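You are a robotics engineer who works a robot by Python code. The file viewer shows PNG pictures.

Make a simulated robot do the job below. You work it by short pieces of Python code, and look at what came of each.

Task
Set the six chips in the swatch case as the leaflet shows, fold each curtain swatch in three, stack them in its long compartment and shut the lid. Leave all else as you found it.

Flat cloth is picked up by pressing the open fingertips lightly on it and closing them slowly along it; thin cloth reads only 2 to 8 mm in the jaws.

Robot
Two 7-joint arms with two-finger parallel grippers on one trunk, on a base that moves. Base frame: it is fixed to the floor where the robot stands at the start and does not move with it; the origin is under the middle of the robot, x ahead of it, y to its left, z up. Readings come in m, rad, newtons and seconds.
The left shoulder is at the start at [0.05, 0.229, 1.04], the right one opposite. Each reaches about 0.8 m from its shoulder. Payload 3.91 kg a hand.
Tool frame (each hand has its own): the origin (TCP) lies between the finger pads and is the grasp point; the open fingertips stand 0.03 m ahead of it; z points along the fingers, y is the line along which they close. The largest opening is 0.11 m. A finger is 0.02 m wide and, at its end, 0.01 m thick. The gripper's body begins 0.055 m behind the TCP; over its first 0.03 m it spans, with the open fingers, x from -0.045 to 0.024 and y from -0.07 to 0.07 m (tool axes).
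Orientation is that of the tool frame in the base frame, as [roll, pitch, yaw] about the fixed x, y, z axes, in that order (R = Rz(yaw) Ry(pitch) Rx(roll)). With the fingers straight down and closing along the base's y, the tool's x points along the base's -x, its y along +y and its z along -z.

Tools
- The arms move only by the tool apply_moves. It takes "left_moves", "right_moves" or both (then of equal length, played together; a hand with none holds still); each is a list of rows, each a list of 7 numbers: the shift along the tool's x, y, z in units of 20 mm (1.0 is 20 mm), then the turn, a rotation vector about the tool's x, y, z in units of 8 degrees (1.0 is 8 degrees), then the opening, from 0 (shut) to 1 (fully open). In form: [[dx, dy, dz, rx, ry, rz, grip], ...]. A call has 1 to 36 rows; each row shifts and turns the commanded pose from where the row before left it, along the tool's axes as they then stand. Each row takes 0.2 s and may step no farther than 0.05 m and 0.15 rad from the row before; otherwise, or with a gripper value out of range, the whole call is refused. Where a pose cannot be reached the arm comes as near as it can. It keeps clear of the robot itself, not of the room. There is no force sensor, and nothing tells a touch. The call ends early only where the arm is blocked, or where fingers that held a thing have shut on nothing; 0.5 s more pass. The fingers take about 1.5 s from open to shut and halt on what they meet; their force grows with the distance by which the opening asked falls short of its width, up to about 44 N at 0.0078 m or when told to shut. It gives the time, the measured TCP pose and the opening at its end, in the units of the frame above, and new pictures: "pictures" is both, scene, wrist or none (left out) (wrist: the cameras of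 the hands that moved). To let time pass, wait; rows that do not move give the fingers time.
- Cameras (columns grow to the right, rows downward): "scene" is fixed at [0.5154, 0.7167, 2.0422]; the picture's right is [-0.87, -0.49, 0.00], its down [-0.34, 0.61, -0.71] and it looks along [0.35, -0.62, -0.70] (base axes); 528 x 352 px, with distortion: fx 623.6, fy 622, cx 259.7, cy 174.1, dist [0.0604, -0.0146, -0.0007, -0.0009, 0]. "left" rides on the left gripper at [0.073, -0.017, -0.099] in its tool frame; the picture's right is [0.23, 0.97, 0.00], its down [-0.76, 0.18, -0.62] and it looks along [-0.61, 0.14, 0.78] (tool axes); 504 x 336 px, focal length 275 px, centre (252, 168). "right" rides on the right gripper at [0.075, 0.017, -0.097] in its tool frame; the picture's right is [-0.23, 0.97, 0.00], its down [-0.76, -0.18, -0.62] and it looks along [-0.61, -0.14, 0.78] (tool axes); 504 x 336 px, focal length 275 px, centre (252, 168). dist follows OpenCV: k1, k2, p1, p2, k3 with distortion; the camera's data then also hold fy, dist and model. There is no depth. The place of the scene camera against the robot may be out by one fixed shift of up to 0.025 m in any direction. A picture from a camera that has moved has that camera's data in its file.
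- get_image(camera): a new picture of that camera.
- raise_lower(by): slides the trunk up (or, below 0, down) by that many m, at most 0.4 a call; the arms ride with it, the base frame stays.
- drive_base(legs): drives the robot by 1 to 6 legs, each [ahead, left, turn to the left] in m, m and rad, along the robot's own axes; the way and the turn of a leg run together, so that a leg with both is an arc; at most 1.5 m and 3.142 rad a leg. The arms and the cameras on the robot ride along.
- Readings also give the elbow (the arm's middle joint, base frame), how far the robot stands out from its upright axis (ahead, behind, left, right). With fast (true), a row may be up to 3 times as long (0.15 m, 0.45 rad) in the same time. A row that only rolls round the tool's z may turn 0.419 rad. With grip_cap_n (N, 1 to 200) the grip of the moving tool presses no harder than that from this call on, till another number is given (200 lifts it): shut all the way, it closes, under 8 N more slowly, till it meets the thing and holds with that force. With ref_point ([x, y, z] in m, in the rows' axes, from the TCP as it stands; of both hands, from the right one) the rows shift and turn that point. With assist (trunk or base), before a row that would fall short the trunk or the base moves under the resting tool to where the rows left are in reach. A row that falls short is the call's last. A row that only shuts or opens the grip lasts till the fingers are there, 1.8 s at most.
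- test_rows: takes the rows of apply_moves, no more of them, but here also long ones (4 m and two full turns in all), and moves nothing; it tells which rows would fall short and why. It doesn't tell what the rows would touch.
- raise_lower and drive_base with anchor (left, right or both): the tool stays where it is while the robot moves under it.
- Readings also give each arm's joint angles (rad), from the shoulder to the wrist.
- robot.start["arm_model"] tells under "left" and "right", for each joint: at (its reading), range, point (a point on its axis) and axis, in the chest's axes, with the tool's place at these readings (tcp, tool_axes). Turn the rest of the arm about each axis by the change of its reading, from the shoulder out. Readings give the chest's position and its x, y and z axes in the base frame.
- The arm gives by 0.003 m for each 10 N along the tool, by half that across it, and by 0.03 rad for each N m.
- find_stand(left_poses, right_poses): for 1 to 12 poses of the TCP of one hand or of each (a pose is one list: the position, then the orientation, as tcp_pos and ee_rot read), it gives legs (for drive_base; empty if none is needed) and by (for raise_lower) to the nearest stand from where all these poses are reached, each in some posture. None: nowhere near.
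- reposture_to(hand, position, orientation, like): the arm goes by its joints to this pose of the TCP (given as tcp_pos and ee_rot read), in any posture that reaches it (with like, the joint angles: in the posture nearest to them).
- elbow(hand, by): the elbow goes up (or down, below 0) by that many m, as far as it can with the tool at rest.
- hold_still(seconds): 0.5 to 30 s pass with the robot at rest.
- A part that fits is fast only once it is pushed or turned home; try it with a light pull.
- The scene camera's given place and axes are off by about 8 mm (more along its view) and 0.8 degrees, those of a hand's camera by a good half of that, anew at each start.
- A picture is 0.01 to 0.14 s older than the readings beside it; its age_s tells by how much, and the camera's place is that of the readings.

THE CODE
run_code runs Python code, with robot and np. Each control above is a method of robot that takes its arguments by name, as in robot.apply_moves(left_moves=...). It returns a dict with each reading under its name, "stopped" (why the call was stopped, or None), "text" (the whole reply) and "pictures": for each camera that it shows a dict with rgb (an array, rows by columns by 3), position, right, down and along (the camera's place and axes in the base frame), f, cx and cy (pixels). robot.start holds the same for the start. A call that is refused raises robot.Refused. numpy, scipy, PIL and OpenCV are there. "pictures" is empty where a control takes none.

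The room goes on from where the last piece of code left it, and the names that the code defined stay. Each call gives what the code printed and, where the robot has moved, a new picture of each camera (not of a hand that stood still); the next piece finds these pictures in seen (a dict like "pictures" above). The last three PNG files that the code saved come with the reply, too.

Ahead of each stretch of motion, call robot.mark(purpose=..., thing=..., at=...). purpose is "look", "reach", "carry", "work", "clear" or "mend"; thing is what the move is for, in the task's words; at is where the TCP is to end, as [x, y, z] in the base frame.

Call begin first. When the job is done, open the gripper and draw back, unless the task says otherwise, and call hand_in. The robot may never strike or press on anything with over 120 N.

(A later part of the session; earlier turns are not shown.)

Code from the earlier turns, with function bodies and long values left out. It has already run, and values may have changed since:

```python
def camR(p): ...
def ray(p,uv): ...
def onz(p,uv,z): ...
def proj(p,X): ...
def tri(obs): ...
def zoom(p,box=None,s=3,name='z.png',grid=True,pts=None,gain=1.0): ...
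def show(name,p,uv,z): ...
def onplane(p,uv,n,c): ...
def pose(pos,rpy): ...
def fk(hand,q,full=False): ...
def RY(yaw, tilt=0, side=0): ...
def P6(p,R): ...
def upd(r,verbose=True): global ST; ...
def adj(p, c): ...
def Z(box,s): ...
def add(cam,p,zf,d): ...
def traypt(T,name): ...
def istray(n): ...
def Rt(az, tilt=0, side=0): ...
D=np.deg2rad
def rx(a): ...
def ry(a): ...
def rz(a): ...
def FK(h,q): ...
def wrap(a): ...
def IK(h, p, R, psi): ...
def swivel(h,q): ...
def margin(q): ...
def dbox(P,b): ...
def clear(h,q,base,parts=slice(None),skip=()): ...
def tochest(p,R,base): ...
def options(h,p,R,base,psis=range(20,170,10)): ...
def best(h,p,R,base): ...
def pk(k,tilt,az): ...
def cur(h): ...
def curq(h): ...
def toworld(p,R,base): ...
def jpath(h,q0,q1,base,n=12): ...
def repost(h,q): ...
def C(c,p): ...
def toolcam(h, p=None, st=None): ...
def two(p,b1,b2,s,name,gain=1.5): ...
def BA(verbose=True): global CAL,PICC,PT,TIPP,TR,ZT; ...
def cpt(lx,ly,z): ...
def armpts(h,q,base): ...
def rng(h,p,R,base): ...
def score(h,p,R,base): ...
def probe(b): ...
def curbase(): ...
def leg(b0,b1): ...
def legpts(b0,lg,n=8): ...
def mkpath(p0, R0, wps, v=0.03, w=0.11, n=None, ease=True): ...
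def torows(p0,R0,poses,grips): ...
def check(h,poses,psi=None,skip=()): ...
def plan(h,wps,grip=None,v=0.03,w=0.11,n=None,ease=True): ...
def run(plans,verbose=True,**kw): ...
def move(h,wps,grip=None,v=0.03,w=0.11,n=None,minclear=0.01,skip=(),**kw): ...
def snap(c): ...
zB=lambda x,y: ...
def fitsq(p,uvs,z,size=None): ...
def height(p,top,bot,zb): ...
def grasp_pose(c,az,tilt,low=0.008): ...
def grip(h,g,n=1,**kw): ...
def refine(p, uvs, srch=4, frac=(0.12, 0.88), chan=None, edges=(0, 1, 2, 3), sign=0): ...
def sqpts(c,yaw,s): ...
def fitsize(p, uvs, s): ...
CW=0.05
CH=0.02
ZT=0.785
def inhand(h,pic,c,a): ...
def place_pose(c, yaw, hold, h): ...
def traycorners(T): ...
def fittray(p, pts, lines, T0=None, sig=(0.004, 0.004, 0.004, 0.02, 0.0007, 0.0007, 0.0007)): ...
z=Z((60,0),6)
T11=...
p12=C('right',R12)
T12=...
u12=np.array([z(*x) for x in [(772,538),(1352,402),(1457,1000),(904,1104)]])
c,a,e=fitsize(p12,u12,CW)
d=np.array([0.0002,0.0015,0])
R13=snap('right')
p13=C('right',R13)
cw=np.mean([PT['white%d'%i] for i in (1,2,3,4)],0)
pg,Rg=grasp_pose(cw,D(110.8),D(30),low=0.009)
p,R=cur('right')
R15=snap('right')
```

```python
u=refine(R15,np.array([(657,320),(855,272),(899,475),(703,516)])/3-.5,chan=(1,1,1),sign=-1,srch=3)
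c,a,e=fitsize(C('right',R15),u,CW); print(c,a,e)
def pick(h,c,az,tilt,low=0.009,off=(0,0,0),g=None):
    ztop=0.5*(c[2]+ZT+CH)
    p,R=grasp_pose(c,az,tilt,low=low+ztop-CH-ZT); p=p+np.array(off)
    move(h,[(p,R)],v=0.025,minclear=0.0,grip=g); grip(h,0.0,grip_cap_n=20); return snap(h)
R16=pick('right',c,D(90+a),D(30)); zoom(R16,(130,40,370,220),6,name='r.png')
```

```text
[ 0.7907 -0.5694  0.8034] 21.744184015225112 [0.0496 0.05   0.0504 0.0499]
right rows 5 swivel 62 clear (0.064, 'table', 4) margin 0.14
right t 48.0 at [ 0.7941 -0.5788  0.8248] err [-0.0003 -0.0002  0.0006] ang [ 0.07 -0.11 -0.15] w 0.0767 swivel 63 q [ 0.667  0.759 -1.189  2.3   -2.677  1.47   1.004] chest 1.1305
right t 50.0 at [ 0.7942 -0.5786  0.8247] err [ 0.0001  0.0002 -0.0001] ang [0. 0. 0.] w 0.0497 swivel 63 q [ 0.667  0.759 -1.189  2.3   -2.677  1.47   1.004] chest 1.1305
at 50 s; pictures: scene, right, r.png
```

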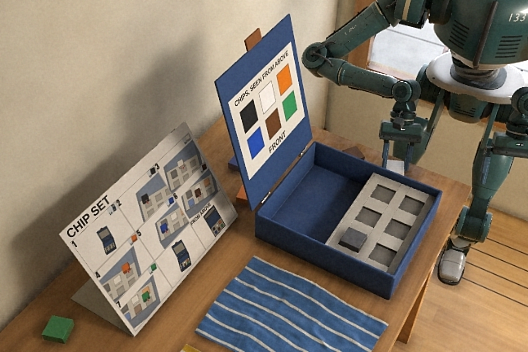

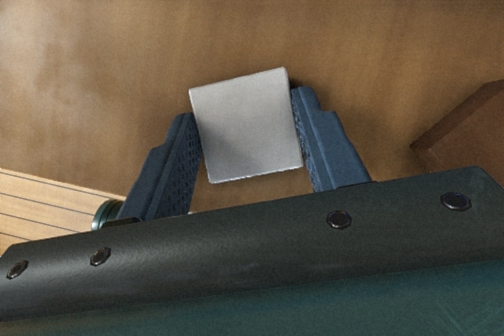

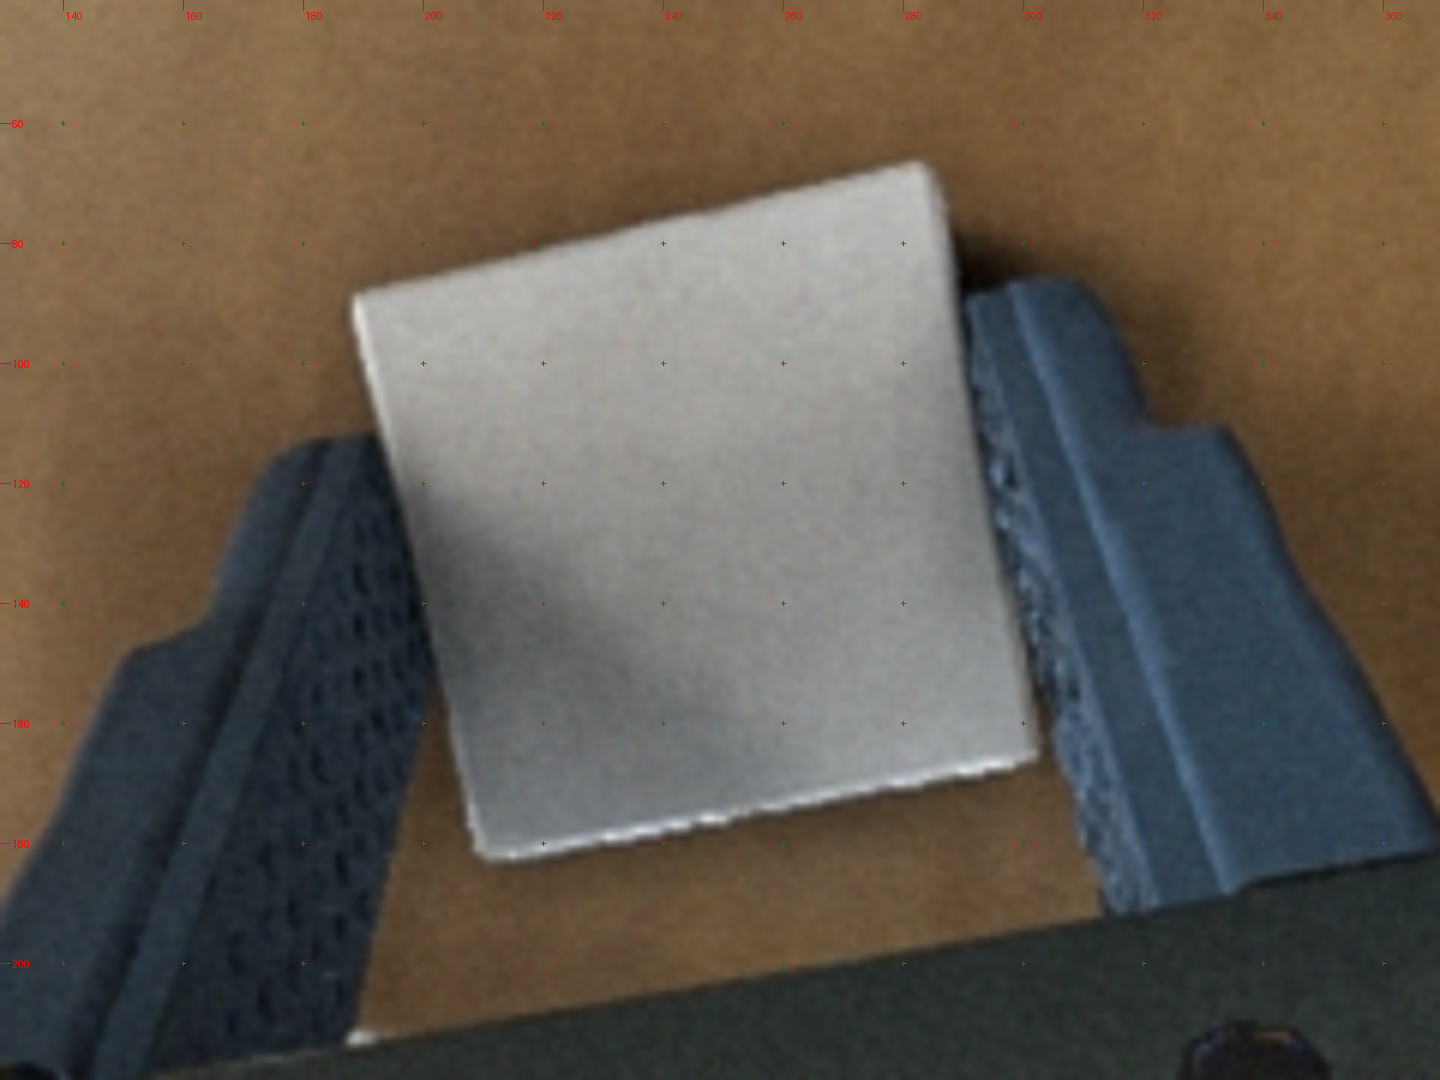

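```python
TR=np.array([0.7349,-0.3140,0.8511,-0.033,0.0774,0.0913,0.0526])
u=refine(R16,np.array([Z((130,40),6)(*x) for x in [(350,295),(930,158),(1040,762),(478,864)]]),chan=(0,0,1),sign=-1,srch=2.5); print(u)
c,a,e=fitsize(C('right',R16),u,CW); HOLD=inhand('right',R16,c,a); print(c,a,e,HOLD[0]); UH=u
pe,Re=place_pose(traypt(TR,'BM'),TR[3],HOLD,0.005)
robot.mark(purpose='carry',thing='white chip',at=[float(x) for x in pe-[0,0,0.012]])
p,R=cur('right')
move('right',[(p+[0,-0.004,0.07],R),((0.786,-0.52,0.945),Rt(D(102),D(30))),((0.776,-0.39,0.945),Re),(pe+[0,-0.004,0.015],Re),(pe,Re)],v=0.035)
R17=snap('right'); p17=C('right',R17)
zoom(R17,(60,0,340,210),6,name='r.png',gain=1.2,pts=proj(p17,np.array(list(traycorners(TR).values()))))
```

```text
[[187.8076  88.9483]
 [283.7208  66.0819]
 [301.6501 166.6877]
 [210.2036 184.0186]]
[ 0.7896 -0.5691  0.802 ] 21.514211153923174 [0.0496 0.0505 0.0493 0.0506] [-0.0023 -0.0008  0.0249]
right rows 13 swivel 63 clear (0.053, 'case', 12) margin 0.1
right t 53.1 at [ 0.7745 -0.3257  0.898 ] err [ 0.0005  0.0001 -0.0008] ang [-0.23  0.06 -0.06] w 0.0497 swivel 62 q [ 1.145  0.321 -1.103  1.33  -2.466  1.452  0.929] chest 1.1302
at 53 s; pictures: scene, right, r.png
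```

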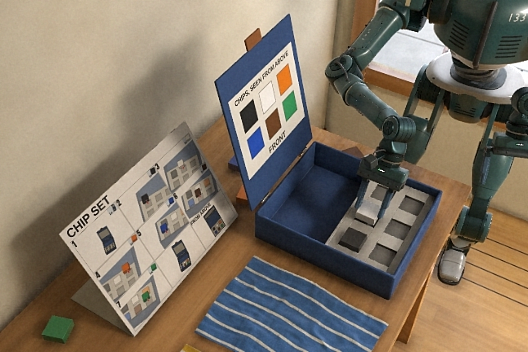

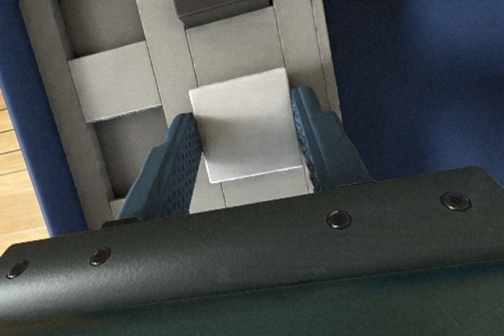

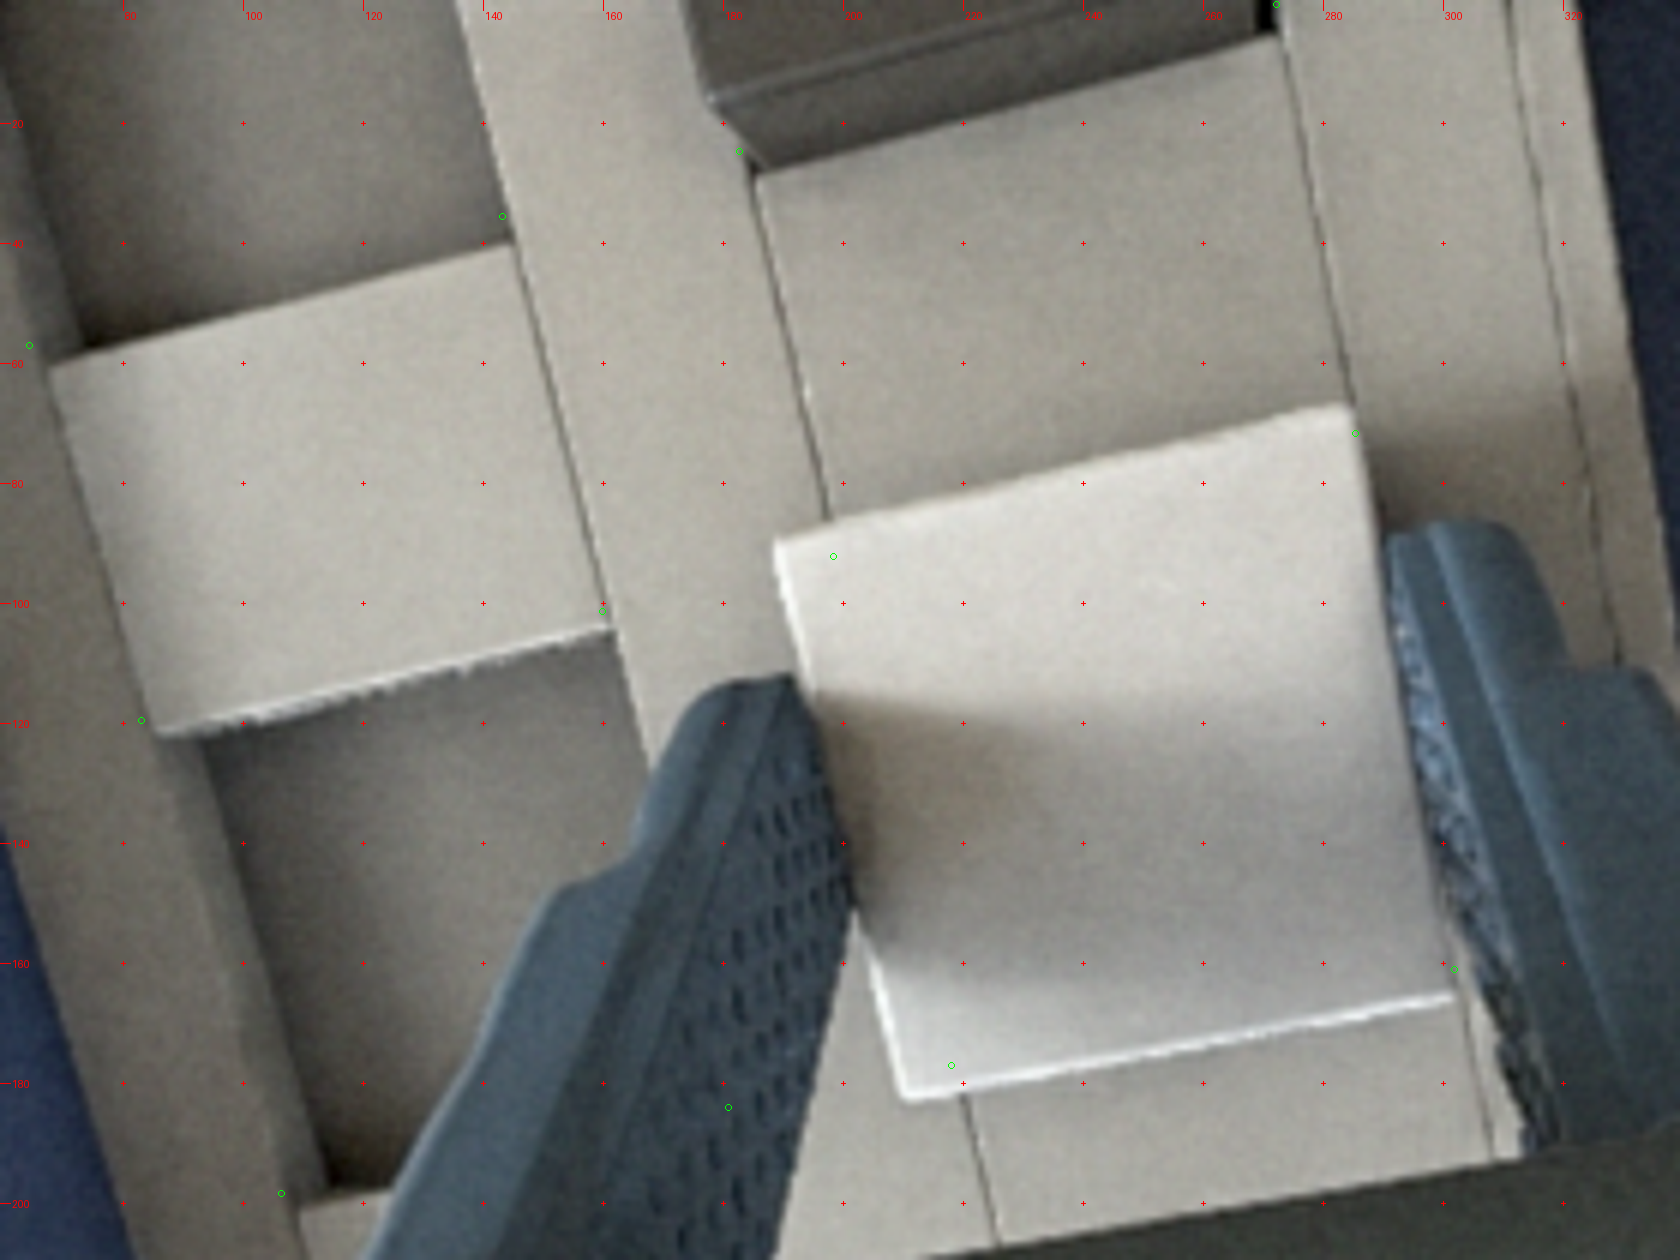

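```python
SIG=(0.004,0.004,0.004,0.02,0.0004,0.0004,0.0004)
def measure(p,pts,lines,chip,k,box=(60,0)):
    z=Z(box,6)
    T=fittray(p,{n:z(*v) for n,v in pts.items()},[(n,s,z(*v)) for n,s,v in lines],sig=SIG)
    c,a,e=fitsize(p,np.array([z(*x) for x in chip]),CW); d=traypt(T,k)-c+[0,0,CH]; da=wrap(4*(T[3]-D(a)))/4
    print('chip',c,a,e,'offset to rim level',d,'yaw',np.rad2deg(da)); return d,da,c,T
d,da,c,T=measure(p17,{'FL.fr':(48,370),'FL.br':(513,242),'BL.fr':(750,177),'BL.br':(1281,30),'FM.fl':(155,735),'FM.bl':(610,622),'FM.fr':(298,1209)},
 [('BM','f',(829,518)),('BM','f',(964,1098)),('BM','f',(998,1240)),('BM','b',(1350,395)),('BM','b',(1463,1015)),('BM','b',(1490,1155))],[(772,538),(1352,400),(1457,1000),(903,1104)],'BM')
```

```text
tray fit [ 0.7349 -0.3155  0.8494 -0.0297  0.0775  0.0911  0.0528] res [-0.3 -0.1  0.2 -0.2 -0.3 -0.  -0.1  0.2  0.1  0.1  0.5  0.8 -0.4 -0.8
 -0.1  0.1 -0.  -0.2  0.4  0.3]
chip [ 0.7738 -0.3153  0.8754] -2.127500350656081 [0.0499 0.0502 0.0497 0.0502] offset to rim level [-0.0001 -0.0013 -0.006 ] yaw 0.4259459041562611
at 53 s; pictures: none, as the robot has not moved
```

```python
def insert(h,d,da,c,depth=0.0065):
    p,R=cur(h); Rn=rz(da)@R; p1=c+rz(da)@(p-c)+d*[1,1,0]; dz=d[2]
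    return run({h:([(p1+[0,0,min(0,dz*0.3)],Rn),(p1+[0,0,dz],Rn),(p1+[0,0,dz-depth*0.6],Rn),(p1+[0,0,dz-depth],Rn)],[0]*4)})
insert('right',d,da,c)
R18=snap('right'); p18=C('right',R18)
zoom(R18,(60,0,340,210),6,name='r.png',gain=1.2,pts=proj(p18,np.array(list(traycorners(T).values()))))
```

```text
right t 54.2 at [ 0.7742 -0.3264  0.8849] err [-0.0003  0.0006 -0.0006] ang [-0.06  0.    0.09] w 0.0497 swivel 62 q [ 1.126  0.321 -1.114  1.323 -2.475  1.426  0.927] chest 1.1302
at 54 s; pictures: scene, right, r.png
```

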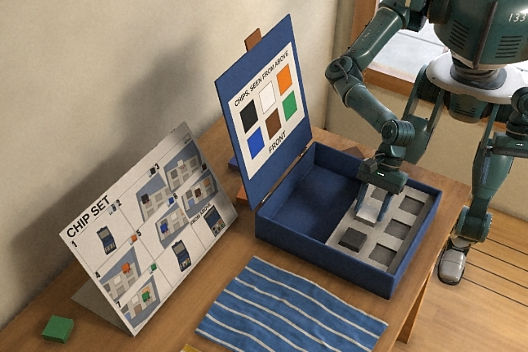

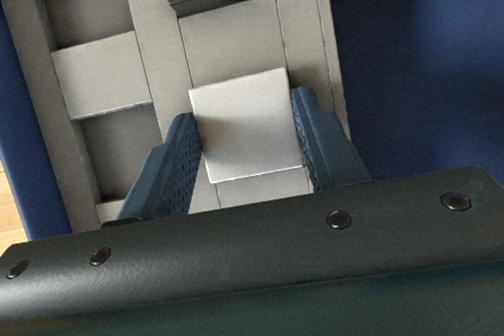

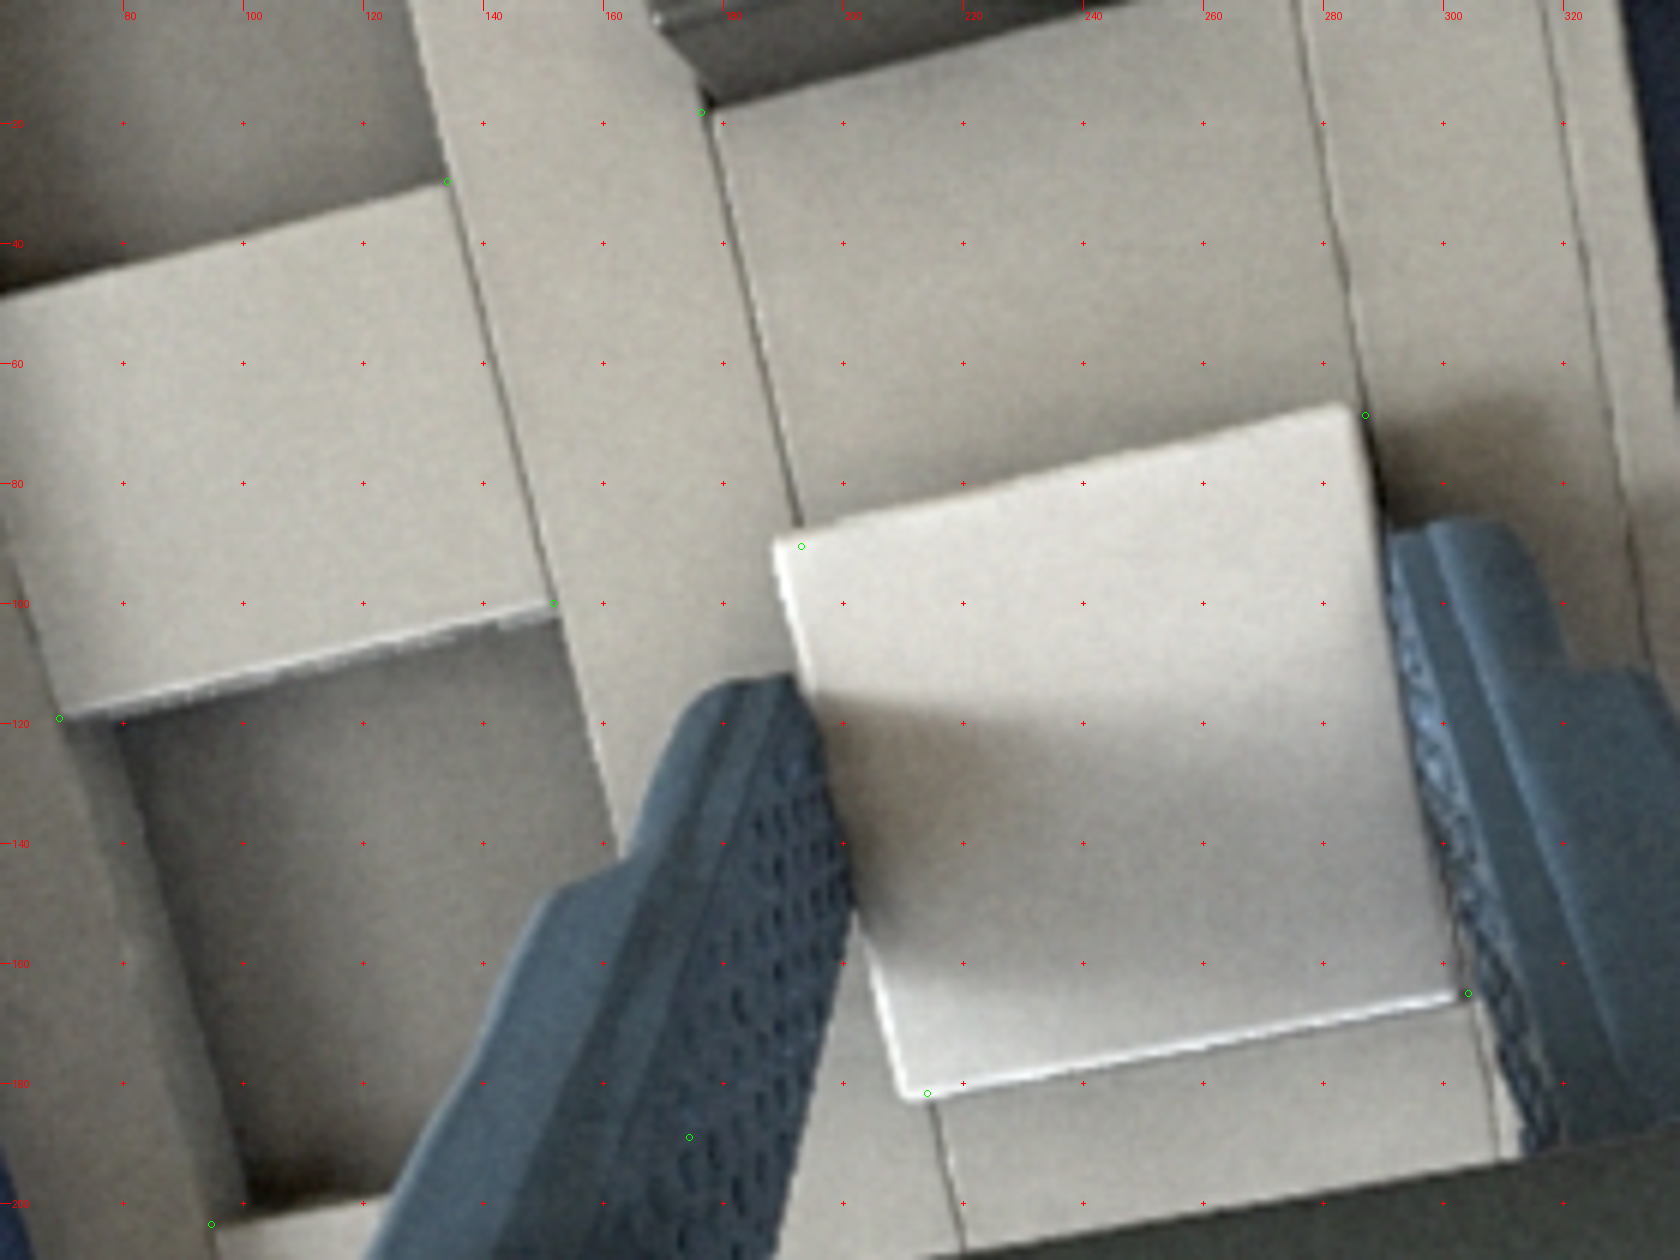

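```python
p,R=cur('right')
wps=[(p+[0,-0.008,0.045],R),((0.84,-0.45,0.965),Rt(D(90),D(32))),((0.96,-0.55,0.95),Rt(D(92),D(33))),((1.10,-0.56,0.93),Rt(D(95),D(35))),((1.165,-0.49,0.915),Rt(D(98),D(35))),((1.16,-0.35,0.905),Rt(D(100),D(35)))]
pl=plan('right',wps,grip=0.9,v=0.04)
for ps in (45,60,75,90,105): check('right',pl[0],psi=D(ps))
print(robot.test_rows(right_moves=torows(p,R,*pl))['text'])
```

```text
right rows 20 swivel 45 clear (0.044, 'lid', 19) margin 0.07
right rows 20 swivel 60 clear (0.044, 'lid', 19) margin 0.07
right rows 20 swivel 75 clear (0.044, 'lid', 19) margin 0.07
right rows 20 swivel 90 clear (0.044, 'lid', 19) margin 0.07
right rows 20 swivel 105 clear (0.044, 'lid', 19) margin 0.07
every row is in reach
at 54 s; pictures: scene
```

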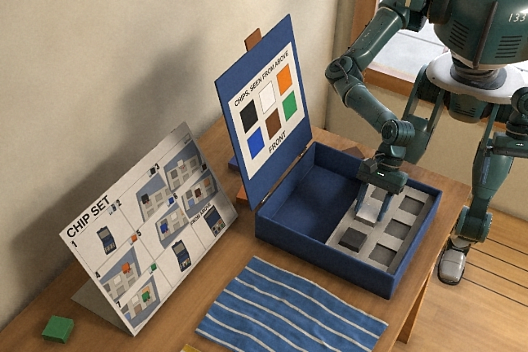

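```python
robot.mark(purpose='clear',thing='white chip',at=[0.775,-0.335,0.93])
grip('right',0.62)
robot.mark(purpose='reach',thing='orange chip',at=[1.11,-0.28,0.825])
move('right',wps,grip=0.9,v=0.04)
R19=snap('right'); zoom(R19,name='r.png',gain=1.3)
```

```text
right t 54.8 at [ 0.7741 -0.3264  0.885 ] err [-0.0001  0.      0.0001] ang [0. 0. 0.] w 0.0688 swivel 62 q [ 1.126  0.321 -1.114  1.321 -2.475  1.426  0.927] chest 1.1303
right rows 20 swivel 62 clear (0.044, 'lid', 19) margin 0.07
right t 59.2 at [ 1.1597 -0.3506  0.9047] err [-0.0003 -0.0006 -0.0003] ang [-0.01  0.07  0.09] w 0.0994 swivel 73 q [ 0.888  1.114 -0.787  1.302 -1.838  1.028 -0.077] chest 1.1295
at 59 s; pictures: scene, right, r.png
```

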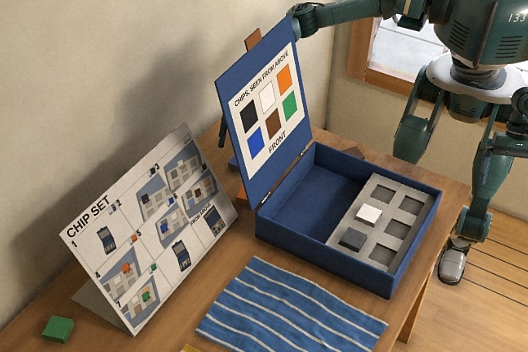

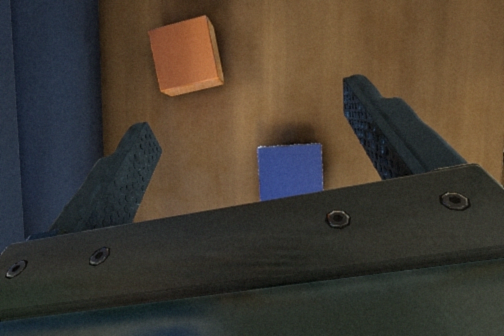

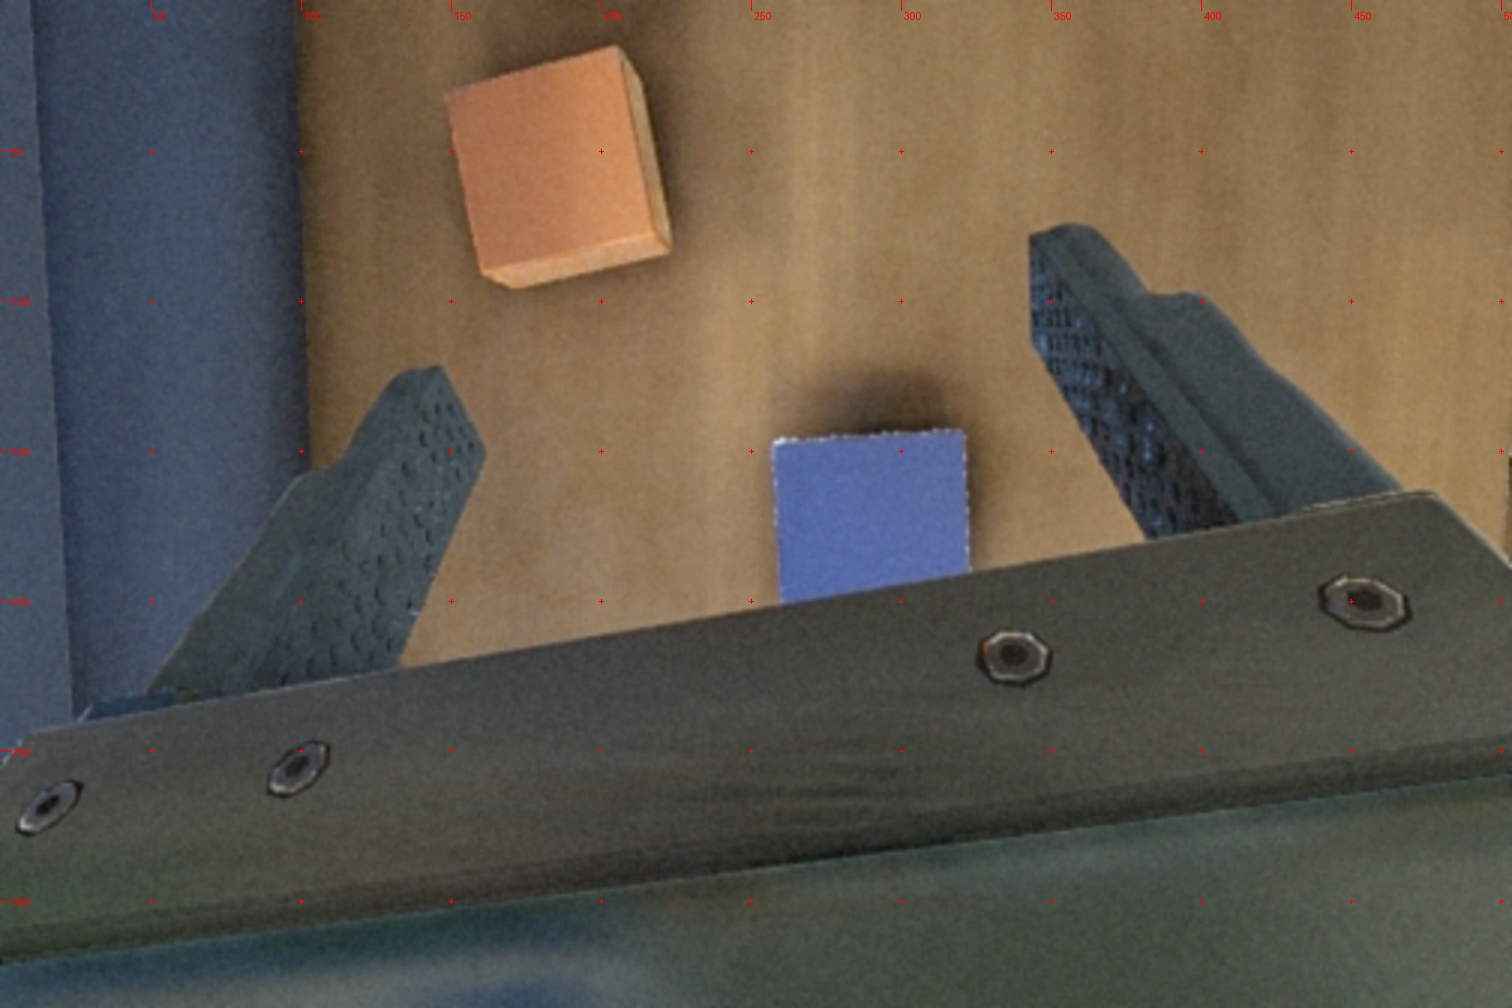

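```python
p19=C('right',R19)
uo=np.array([(444,97),(617,44),(654,232),(481,269)])/3-.5
co,ao,e=fitsize(p19,uo,CW); print('orange',co,ao,e, fitsq(p19,uo,0.804))
b1,b2=onz(p19,np.array((772,437))/3-.5,0.804),onz(p19,np.array((965,428))/3-.5,0.804); print('blue edge',b1,b2,np.linalg.norm(b2-b1))
ab=np.arctan2(*(b2-b1)[[1,0]]); cb=(b1+b2)/2+rz(ab)@[0,-0.025,0]; print(cb,np.rad2deg(ab))
print('case back foot',onz(p19,(99,5),ZT),onz(p19,(103,145),ZT),'lid foot',onz(p19,(11,5),0.877),onz(p19,(24,230),0.877))
for off in (0,0.01,0.015,0.02):
    pg,Rg=grasp_pose(co,D(90+ao),D(35),low=0.008); pg=pg+rz(D(ao))@[off,0,0]
    print(off,pg); check('right',[(pg,Rg)])
```

```text
orange [ 1.0931 -0.2702  0.7986] 9.948551966968521 [0.0509 0.0506 0.0505 0.048 ] (array([ 1.0952, -0.2721,  0.804 ]), np.float64(9.948551966968559), array([0.0496, 0.0494, 0.0493, 0.0468]))
blue edge [ 1.154  -0.3471  0.804 ] [ 1.2042 -0.346   0.804 ] 0.0502098227928129
[ 1.1797 -0.3716  0.804 ] 1.2991248405818905
case back foot [ 1.0126 -0.2186  0.785 ] [ 1.0078 -0.3435  0.785 ] lid foot [ 1.0218 -0.2641  0.877 ] [ 1.0174 -0.3959  0.877 ]
0 [ 1.0951 -0.2815  0.8233]
right rows 1 swivel 73 clear (-0.0, 'lid', 0) margin 0.92
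0.01 [ 1.105  -0.2798  0.8233]
right rows 1 swivel 73 clear (0.009, 'lid', 0) margin 0.88
0.015 [ 1.1099 -0.2789  0.8233]
right rows 1 swivel 73 clear (0.014, 'lid', 0) margin 0.85
0.02 [ 1.1148 -0.278   0.8233]
right rows 1 swivel 73 clear (0.019, 'lid', 0) margin 0.83
at 59 s; pictures: none, as the robot has not moved
```

```python
co=np.array([1.095,-0.272,0.804]); ao=10
pg,Rg=grasp_pose(co,D(90+ao),D(35),low=0.008); pg=pg+rz(D(ao))@[0.018,0,0]
move('right',[(pg+[0.005,-0.016,0.028],Rg),(pg,Rg)],grip=1.0,v=0.02,minclear=0.008)
R20=snap('right'); zoom(R20,name='r.png',gain=1.3)
```

```text
right rows 8 swivel 73 clear (0.017, 'lid', 4) margin 0.85
right t 61.3 at [ 1.1149 -0.2806  0.8231] err [ 0.0002 -0.0004 -0.0002] ang [0.09 0.19 0.1 ] w 0.1102 swivel 66 q [ 0.97   0.773 -0.855  0.881 -1.939  0.897 -0.199] chest 1.1295
at 61 s; pictures: scene, right, r.png
```

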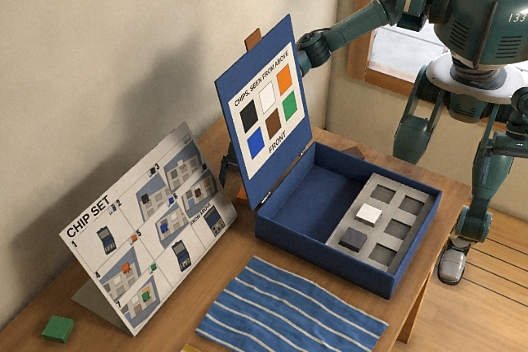

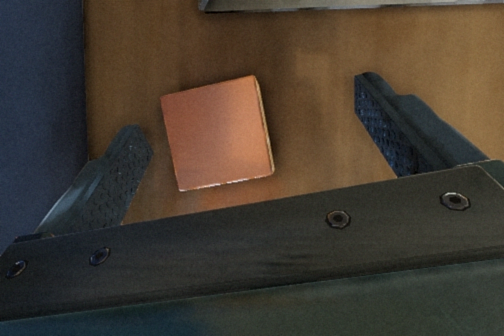

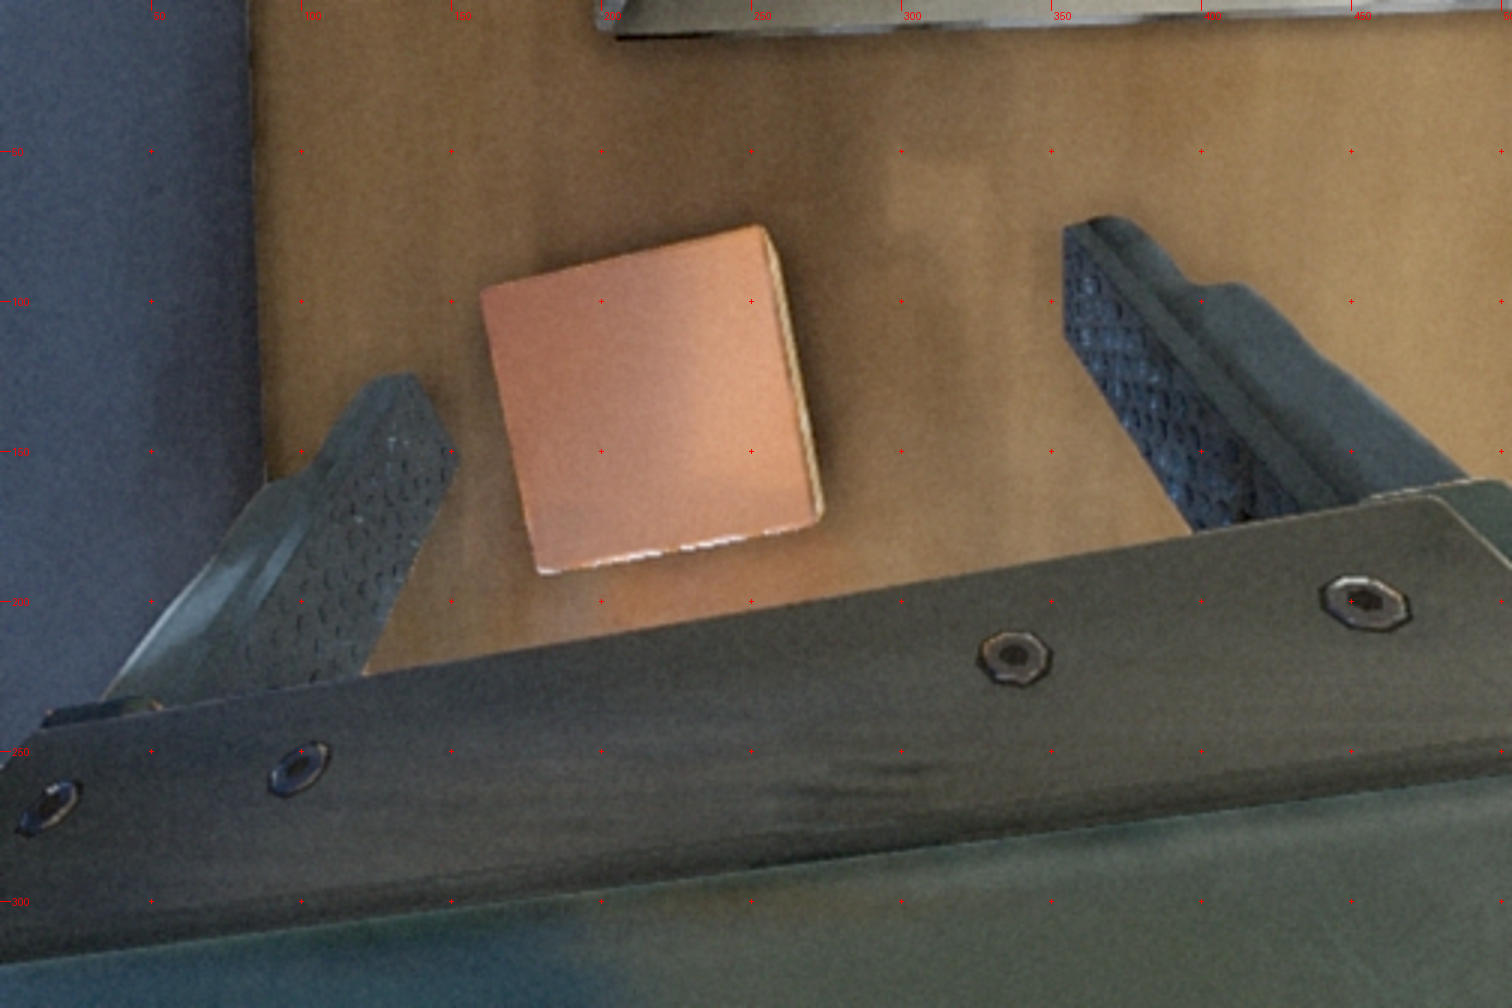

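```python
c,a,e=fitsize(C('right',R20),np.array([(480,290),(762,222),(817,522),(538,576)])/3-.5,CW); print(c,a,e)
p,R=cur('right')
run({'right':([(p,R)]*4,[0.85,0.7,0.55,0.0])},grip_cap_n=20)
R21=snap('right'); zoom(R21,(130,40,370,220),6,name='r.png',gain=1.2)
```

```text
[ 1.0967 -0.2712  0.8048] 9.833952051798937 [0.0498 0.0501 0.0498 0.0503]
right t 64.9 at [ 1.1153 -0.2808  0.8233] err [ 0.0004 -0.0002  0.0002] ang [-0.38 -0.16 -0.35] w 0.0497 swivel 66 q [ 0.974  0.771 -0.86   0.881 -1.946  0.904 -0.188] chest 1.1295
at 65 s; pictures: scene, right, r.png
```

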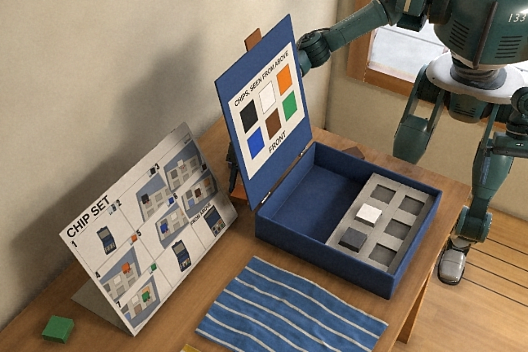

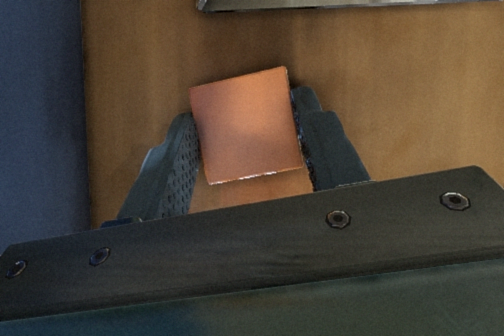

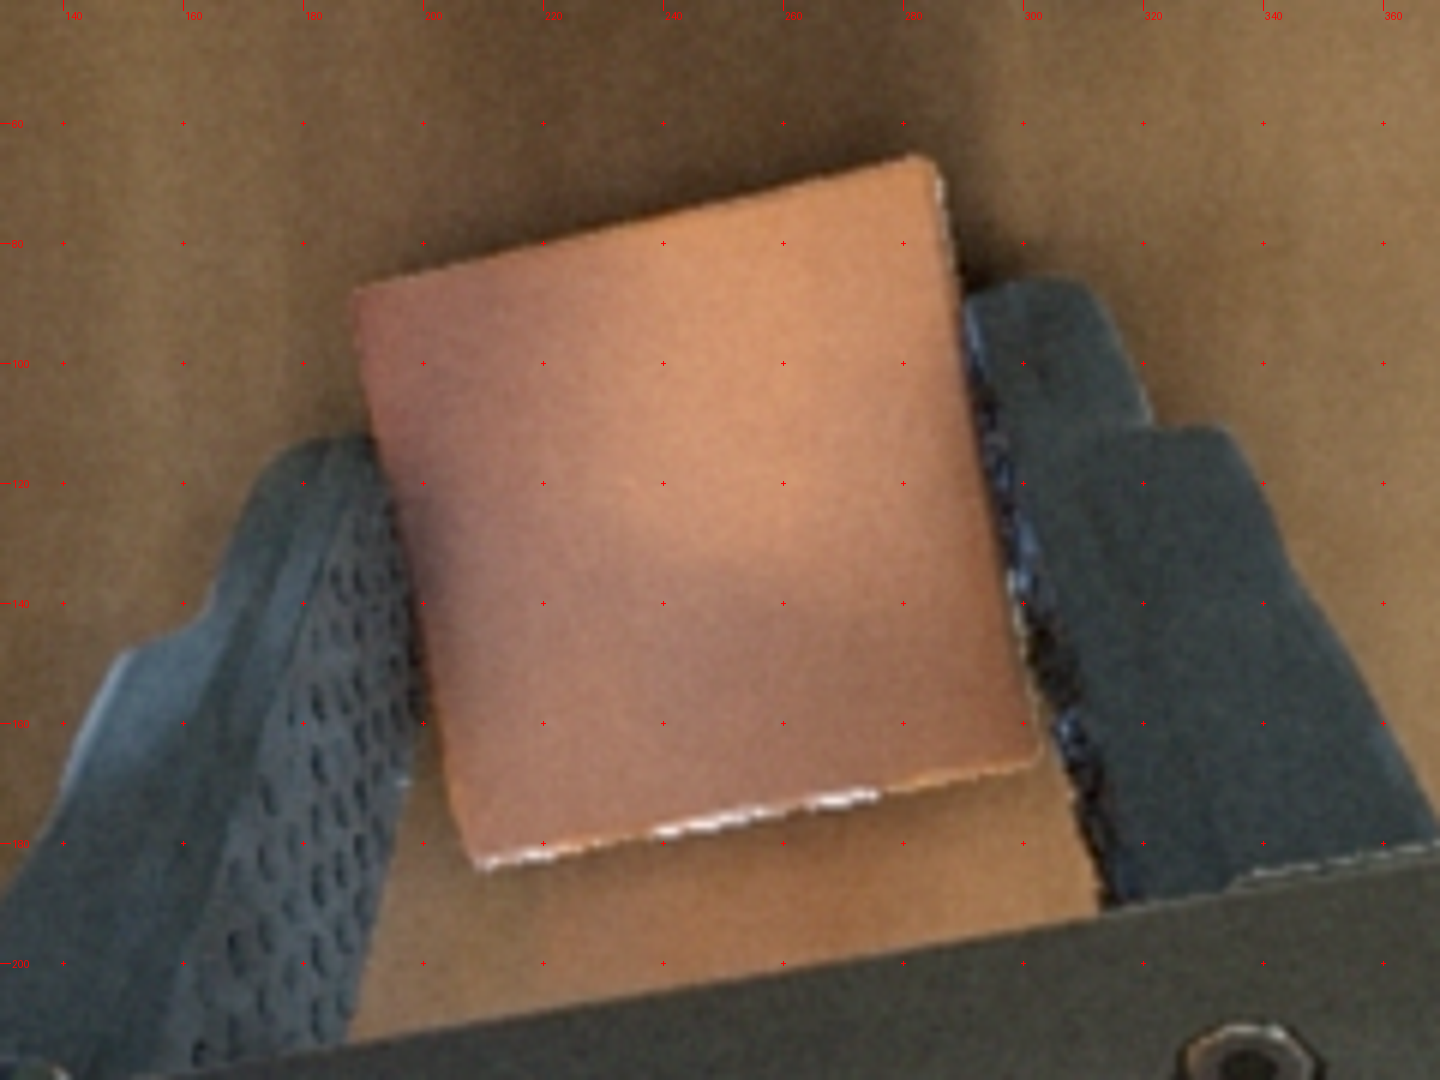

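```python
u=np.array([Z((130,40),6)(*x) for x in [(349,291),(933,148),(1046,763),(477,871)]])
c,a,e=fitsize(C('right',R21),u,CW); HOLD=inhand('right',R21,c,a); print(c,a,e,HOLD[0])
Tn=TR.copy(); Tn[1]=-0.316; Tn[2]=0.8495; Tn[3]=-0.031
pe,Re=place_pose(traypt(Tn,'BR'),Tn[3],HOLD,0.005)
robot.mark(purpose='carry',thing='orange chip',at=[float(x) for x in pe-[0,0,0.012]])
p,R=cur('right')
move('right',[(p+[0.018,-0.018,0.04],R),((1.162,-0.39,0.895),Rt(D(98),D(35))),((1.16,-0.51,0.915),Rt(D(96),D(35))),((1.09,-0.572,0.93),Rt(D(94),D(35))),((0.95,-0.555,0.945),Rt(D(92),D(35))),((0.81,-0.455,0.945),Re),(pe+[0.002,-0.002,0.015],Re),(pe,Re)],v=0.038)
R22=snap('right'); p22=C('right',R22)
zoom(R22,(60,0,340,210),6,name='r.png',gain=1.2,pts=proj(p22,np.array(list(traycorners(Tn).values()))))
```

```text
[ 1.1128 -0.2681  0.8048] 9.86931289758405 [0.05   0.0505 0.0492 0.0504] [ 0.0001 -0.0003  0.0225]
right rows 22 swivel 66 clear (0.021, 'lid', 0) margin 0.03
right t 69.7 at [ 0.7714 -0.4217  0.8913] err [ 0.0008 -0.0003 -0.0017] ang [ 0.4  -0.01  0.36] w 0.0493 swivel 63 q [ 1.011  0.473 -1.155  1.82  -2.608  1.59   1.187] chest 1.1297
at 70 s; pictures: scene, right, r.png
```

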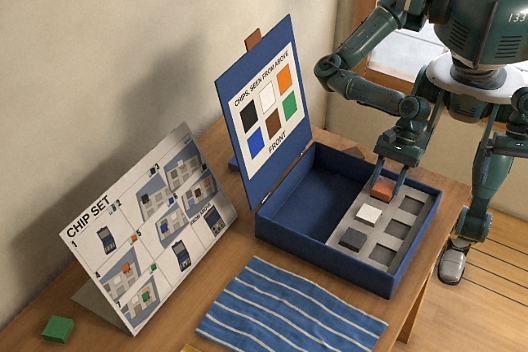

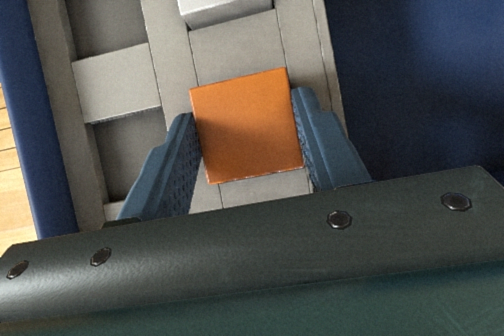

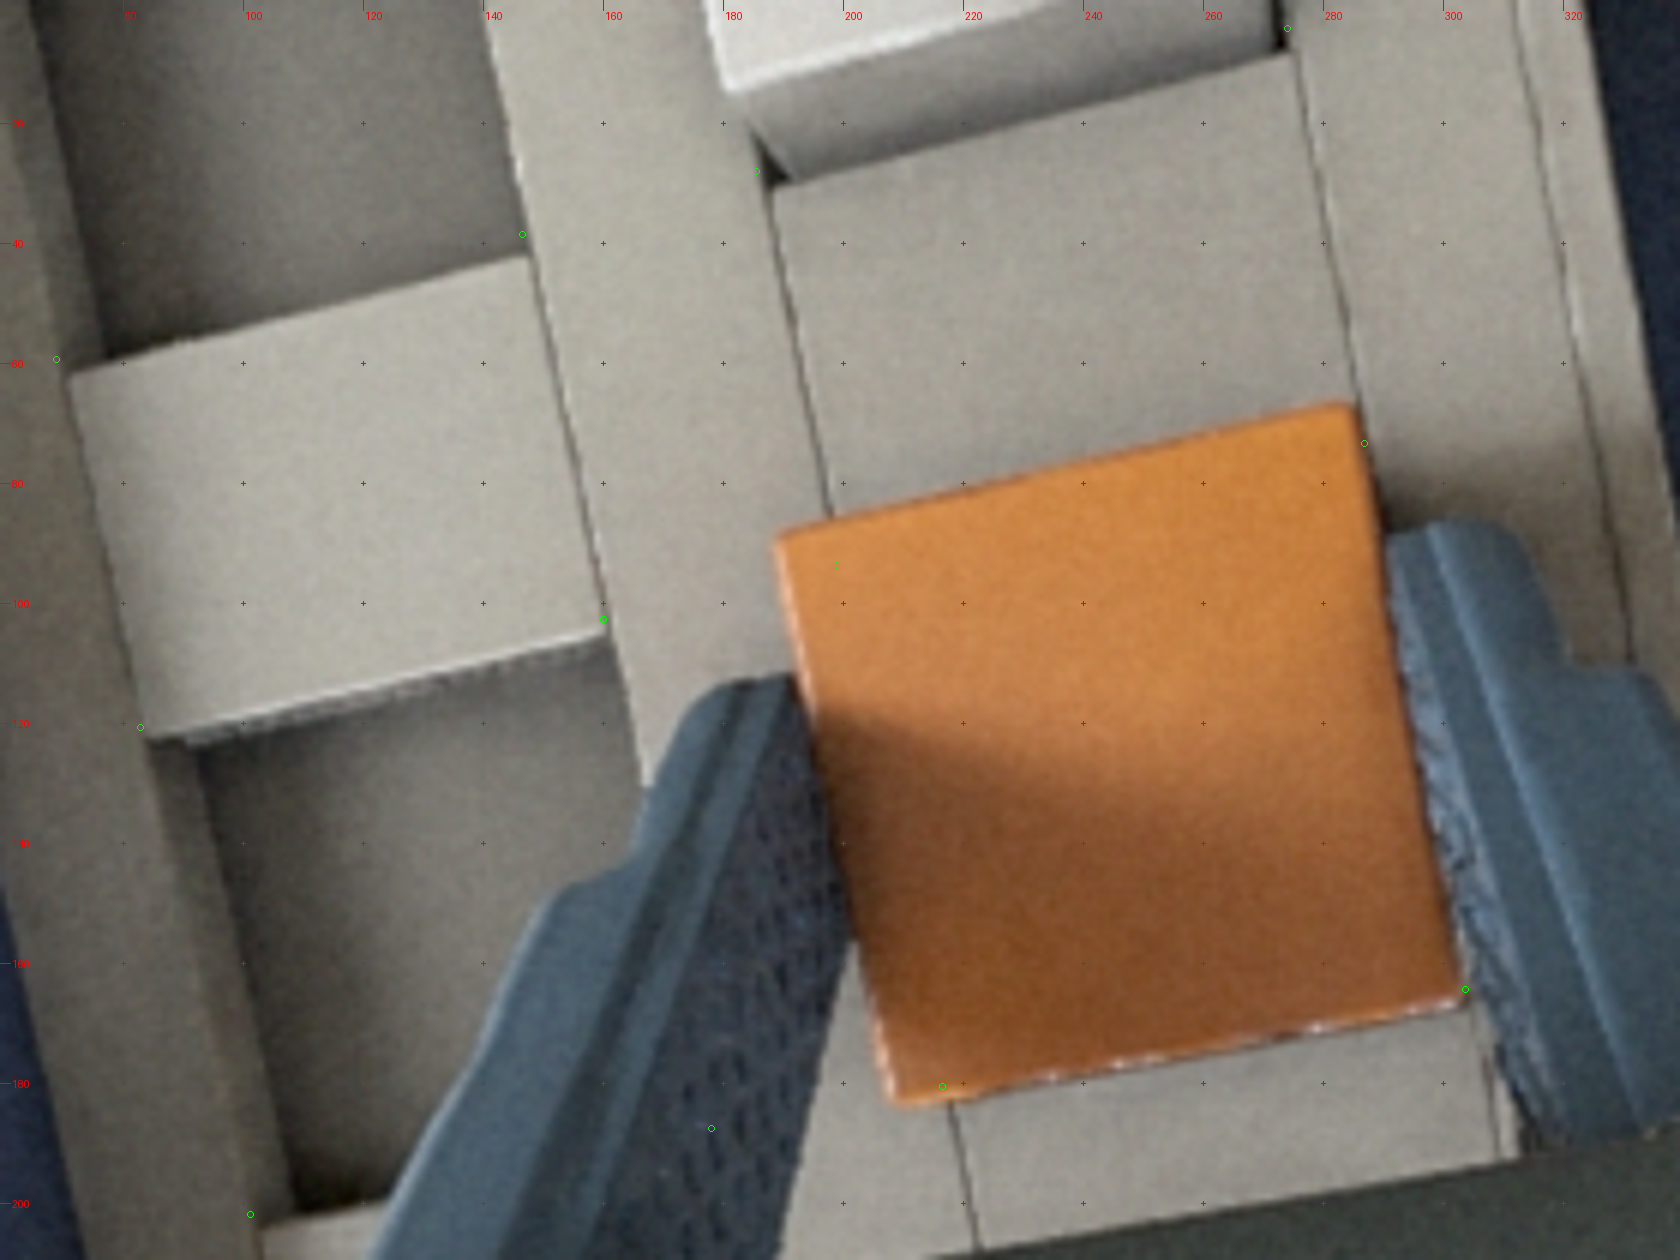

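```python
d,da,c,T=measure(p22,{'FM.fr':(68,374),'FM.br':(529,255),'BM.fr':(768,188),'BM.br':(1292,52),'FR.fl':(145,737),'FR.bl':(605,628),'FR.fr':(254,1227)},
 [('BR','f',(832,515)),('BR','f',(951,1105)),('BR','f',(976,1245)),('BR','b',(1356,395)),('BR','b',(1474,1020)),('BR','b',(1499,1153))],[(772,533),(1354,397),(1470,1003),(893,1109)],'BR')
assert np.abs(d[:2]).max()<0.004 and d[2]<-0.002
insert('right',d,da,c)
R23=snap('right'); p23=C('right',R23)
zoom(R23,(60,0,340,210),6,name='r.png',gain=1.2,pts=proj(p23,np.array(list(traycorners(T).values()))))
```

```text
tray fit [ 0.735  -0.3175  0.8488 -0.0326  0.0778  0.0909  0.0527] res [-0.6  0.3  0.  -0.4 -0.4  0.3  0.4 -0.4  0.2  0.1  0.6  0.6  0.2 -0.7
 -0.2 -0.2  0.3  0.3 -0.2 -0.3]
chip [ 0.771  -0.4092  0.8726] -1.6516820034568858 [0.0499 0.05   0.0499 0.0501] offset to rim level [-0.0001 -0.0005 -0.0038] yaw -0.21703279708183004
right t 70.8 at [ 0.7709 -0.4226  0.8815] err [-0.0004 -0.0004  0.0005] ang [-0.11  0.   -0.41] w 0.0493 swivel 63 q [ 0.993  0.469 -1.166  1.812 -2.627  1.578  1.199] chest 1.1297
at 71 s; pictures: scene, right, r.png
```

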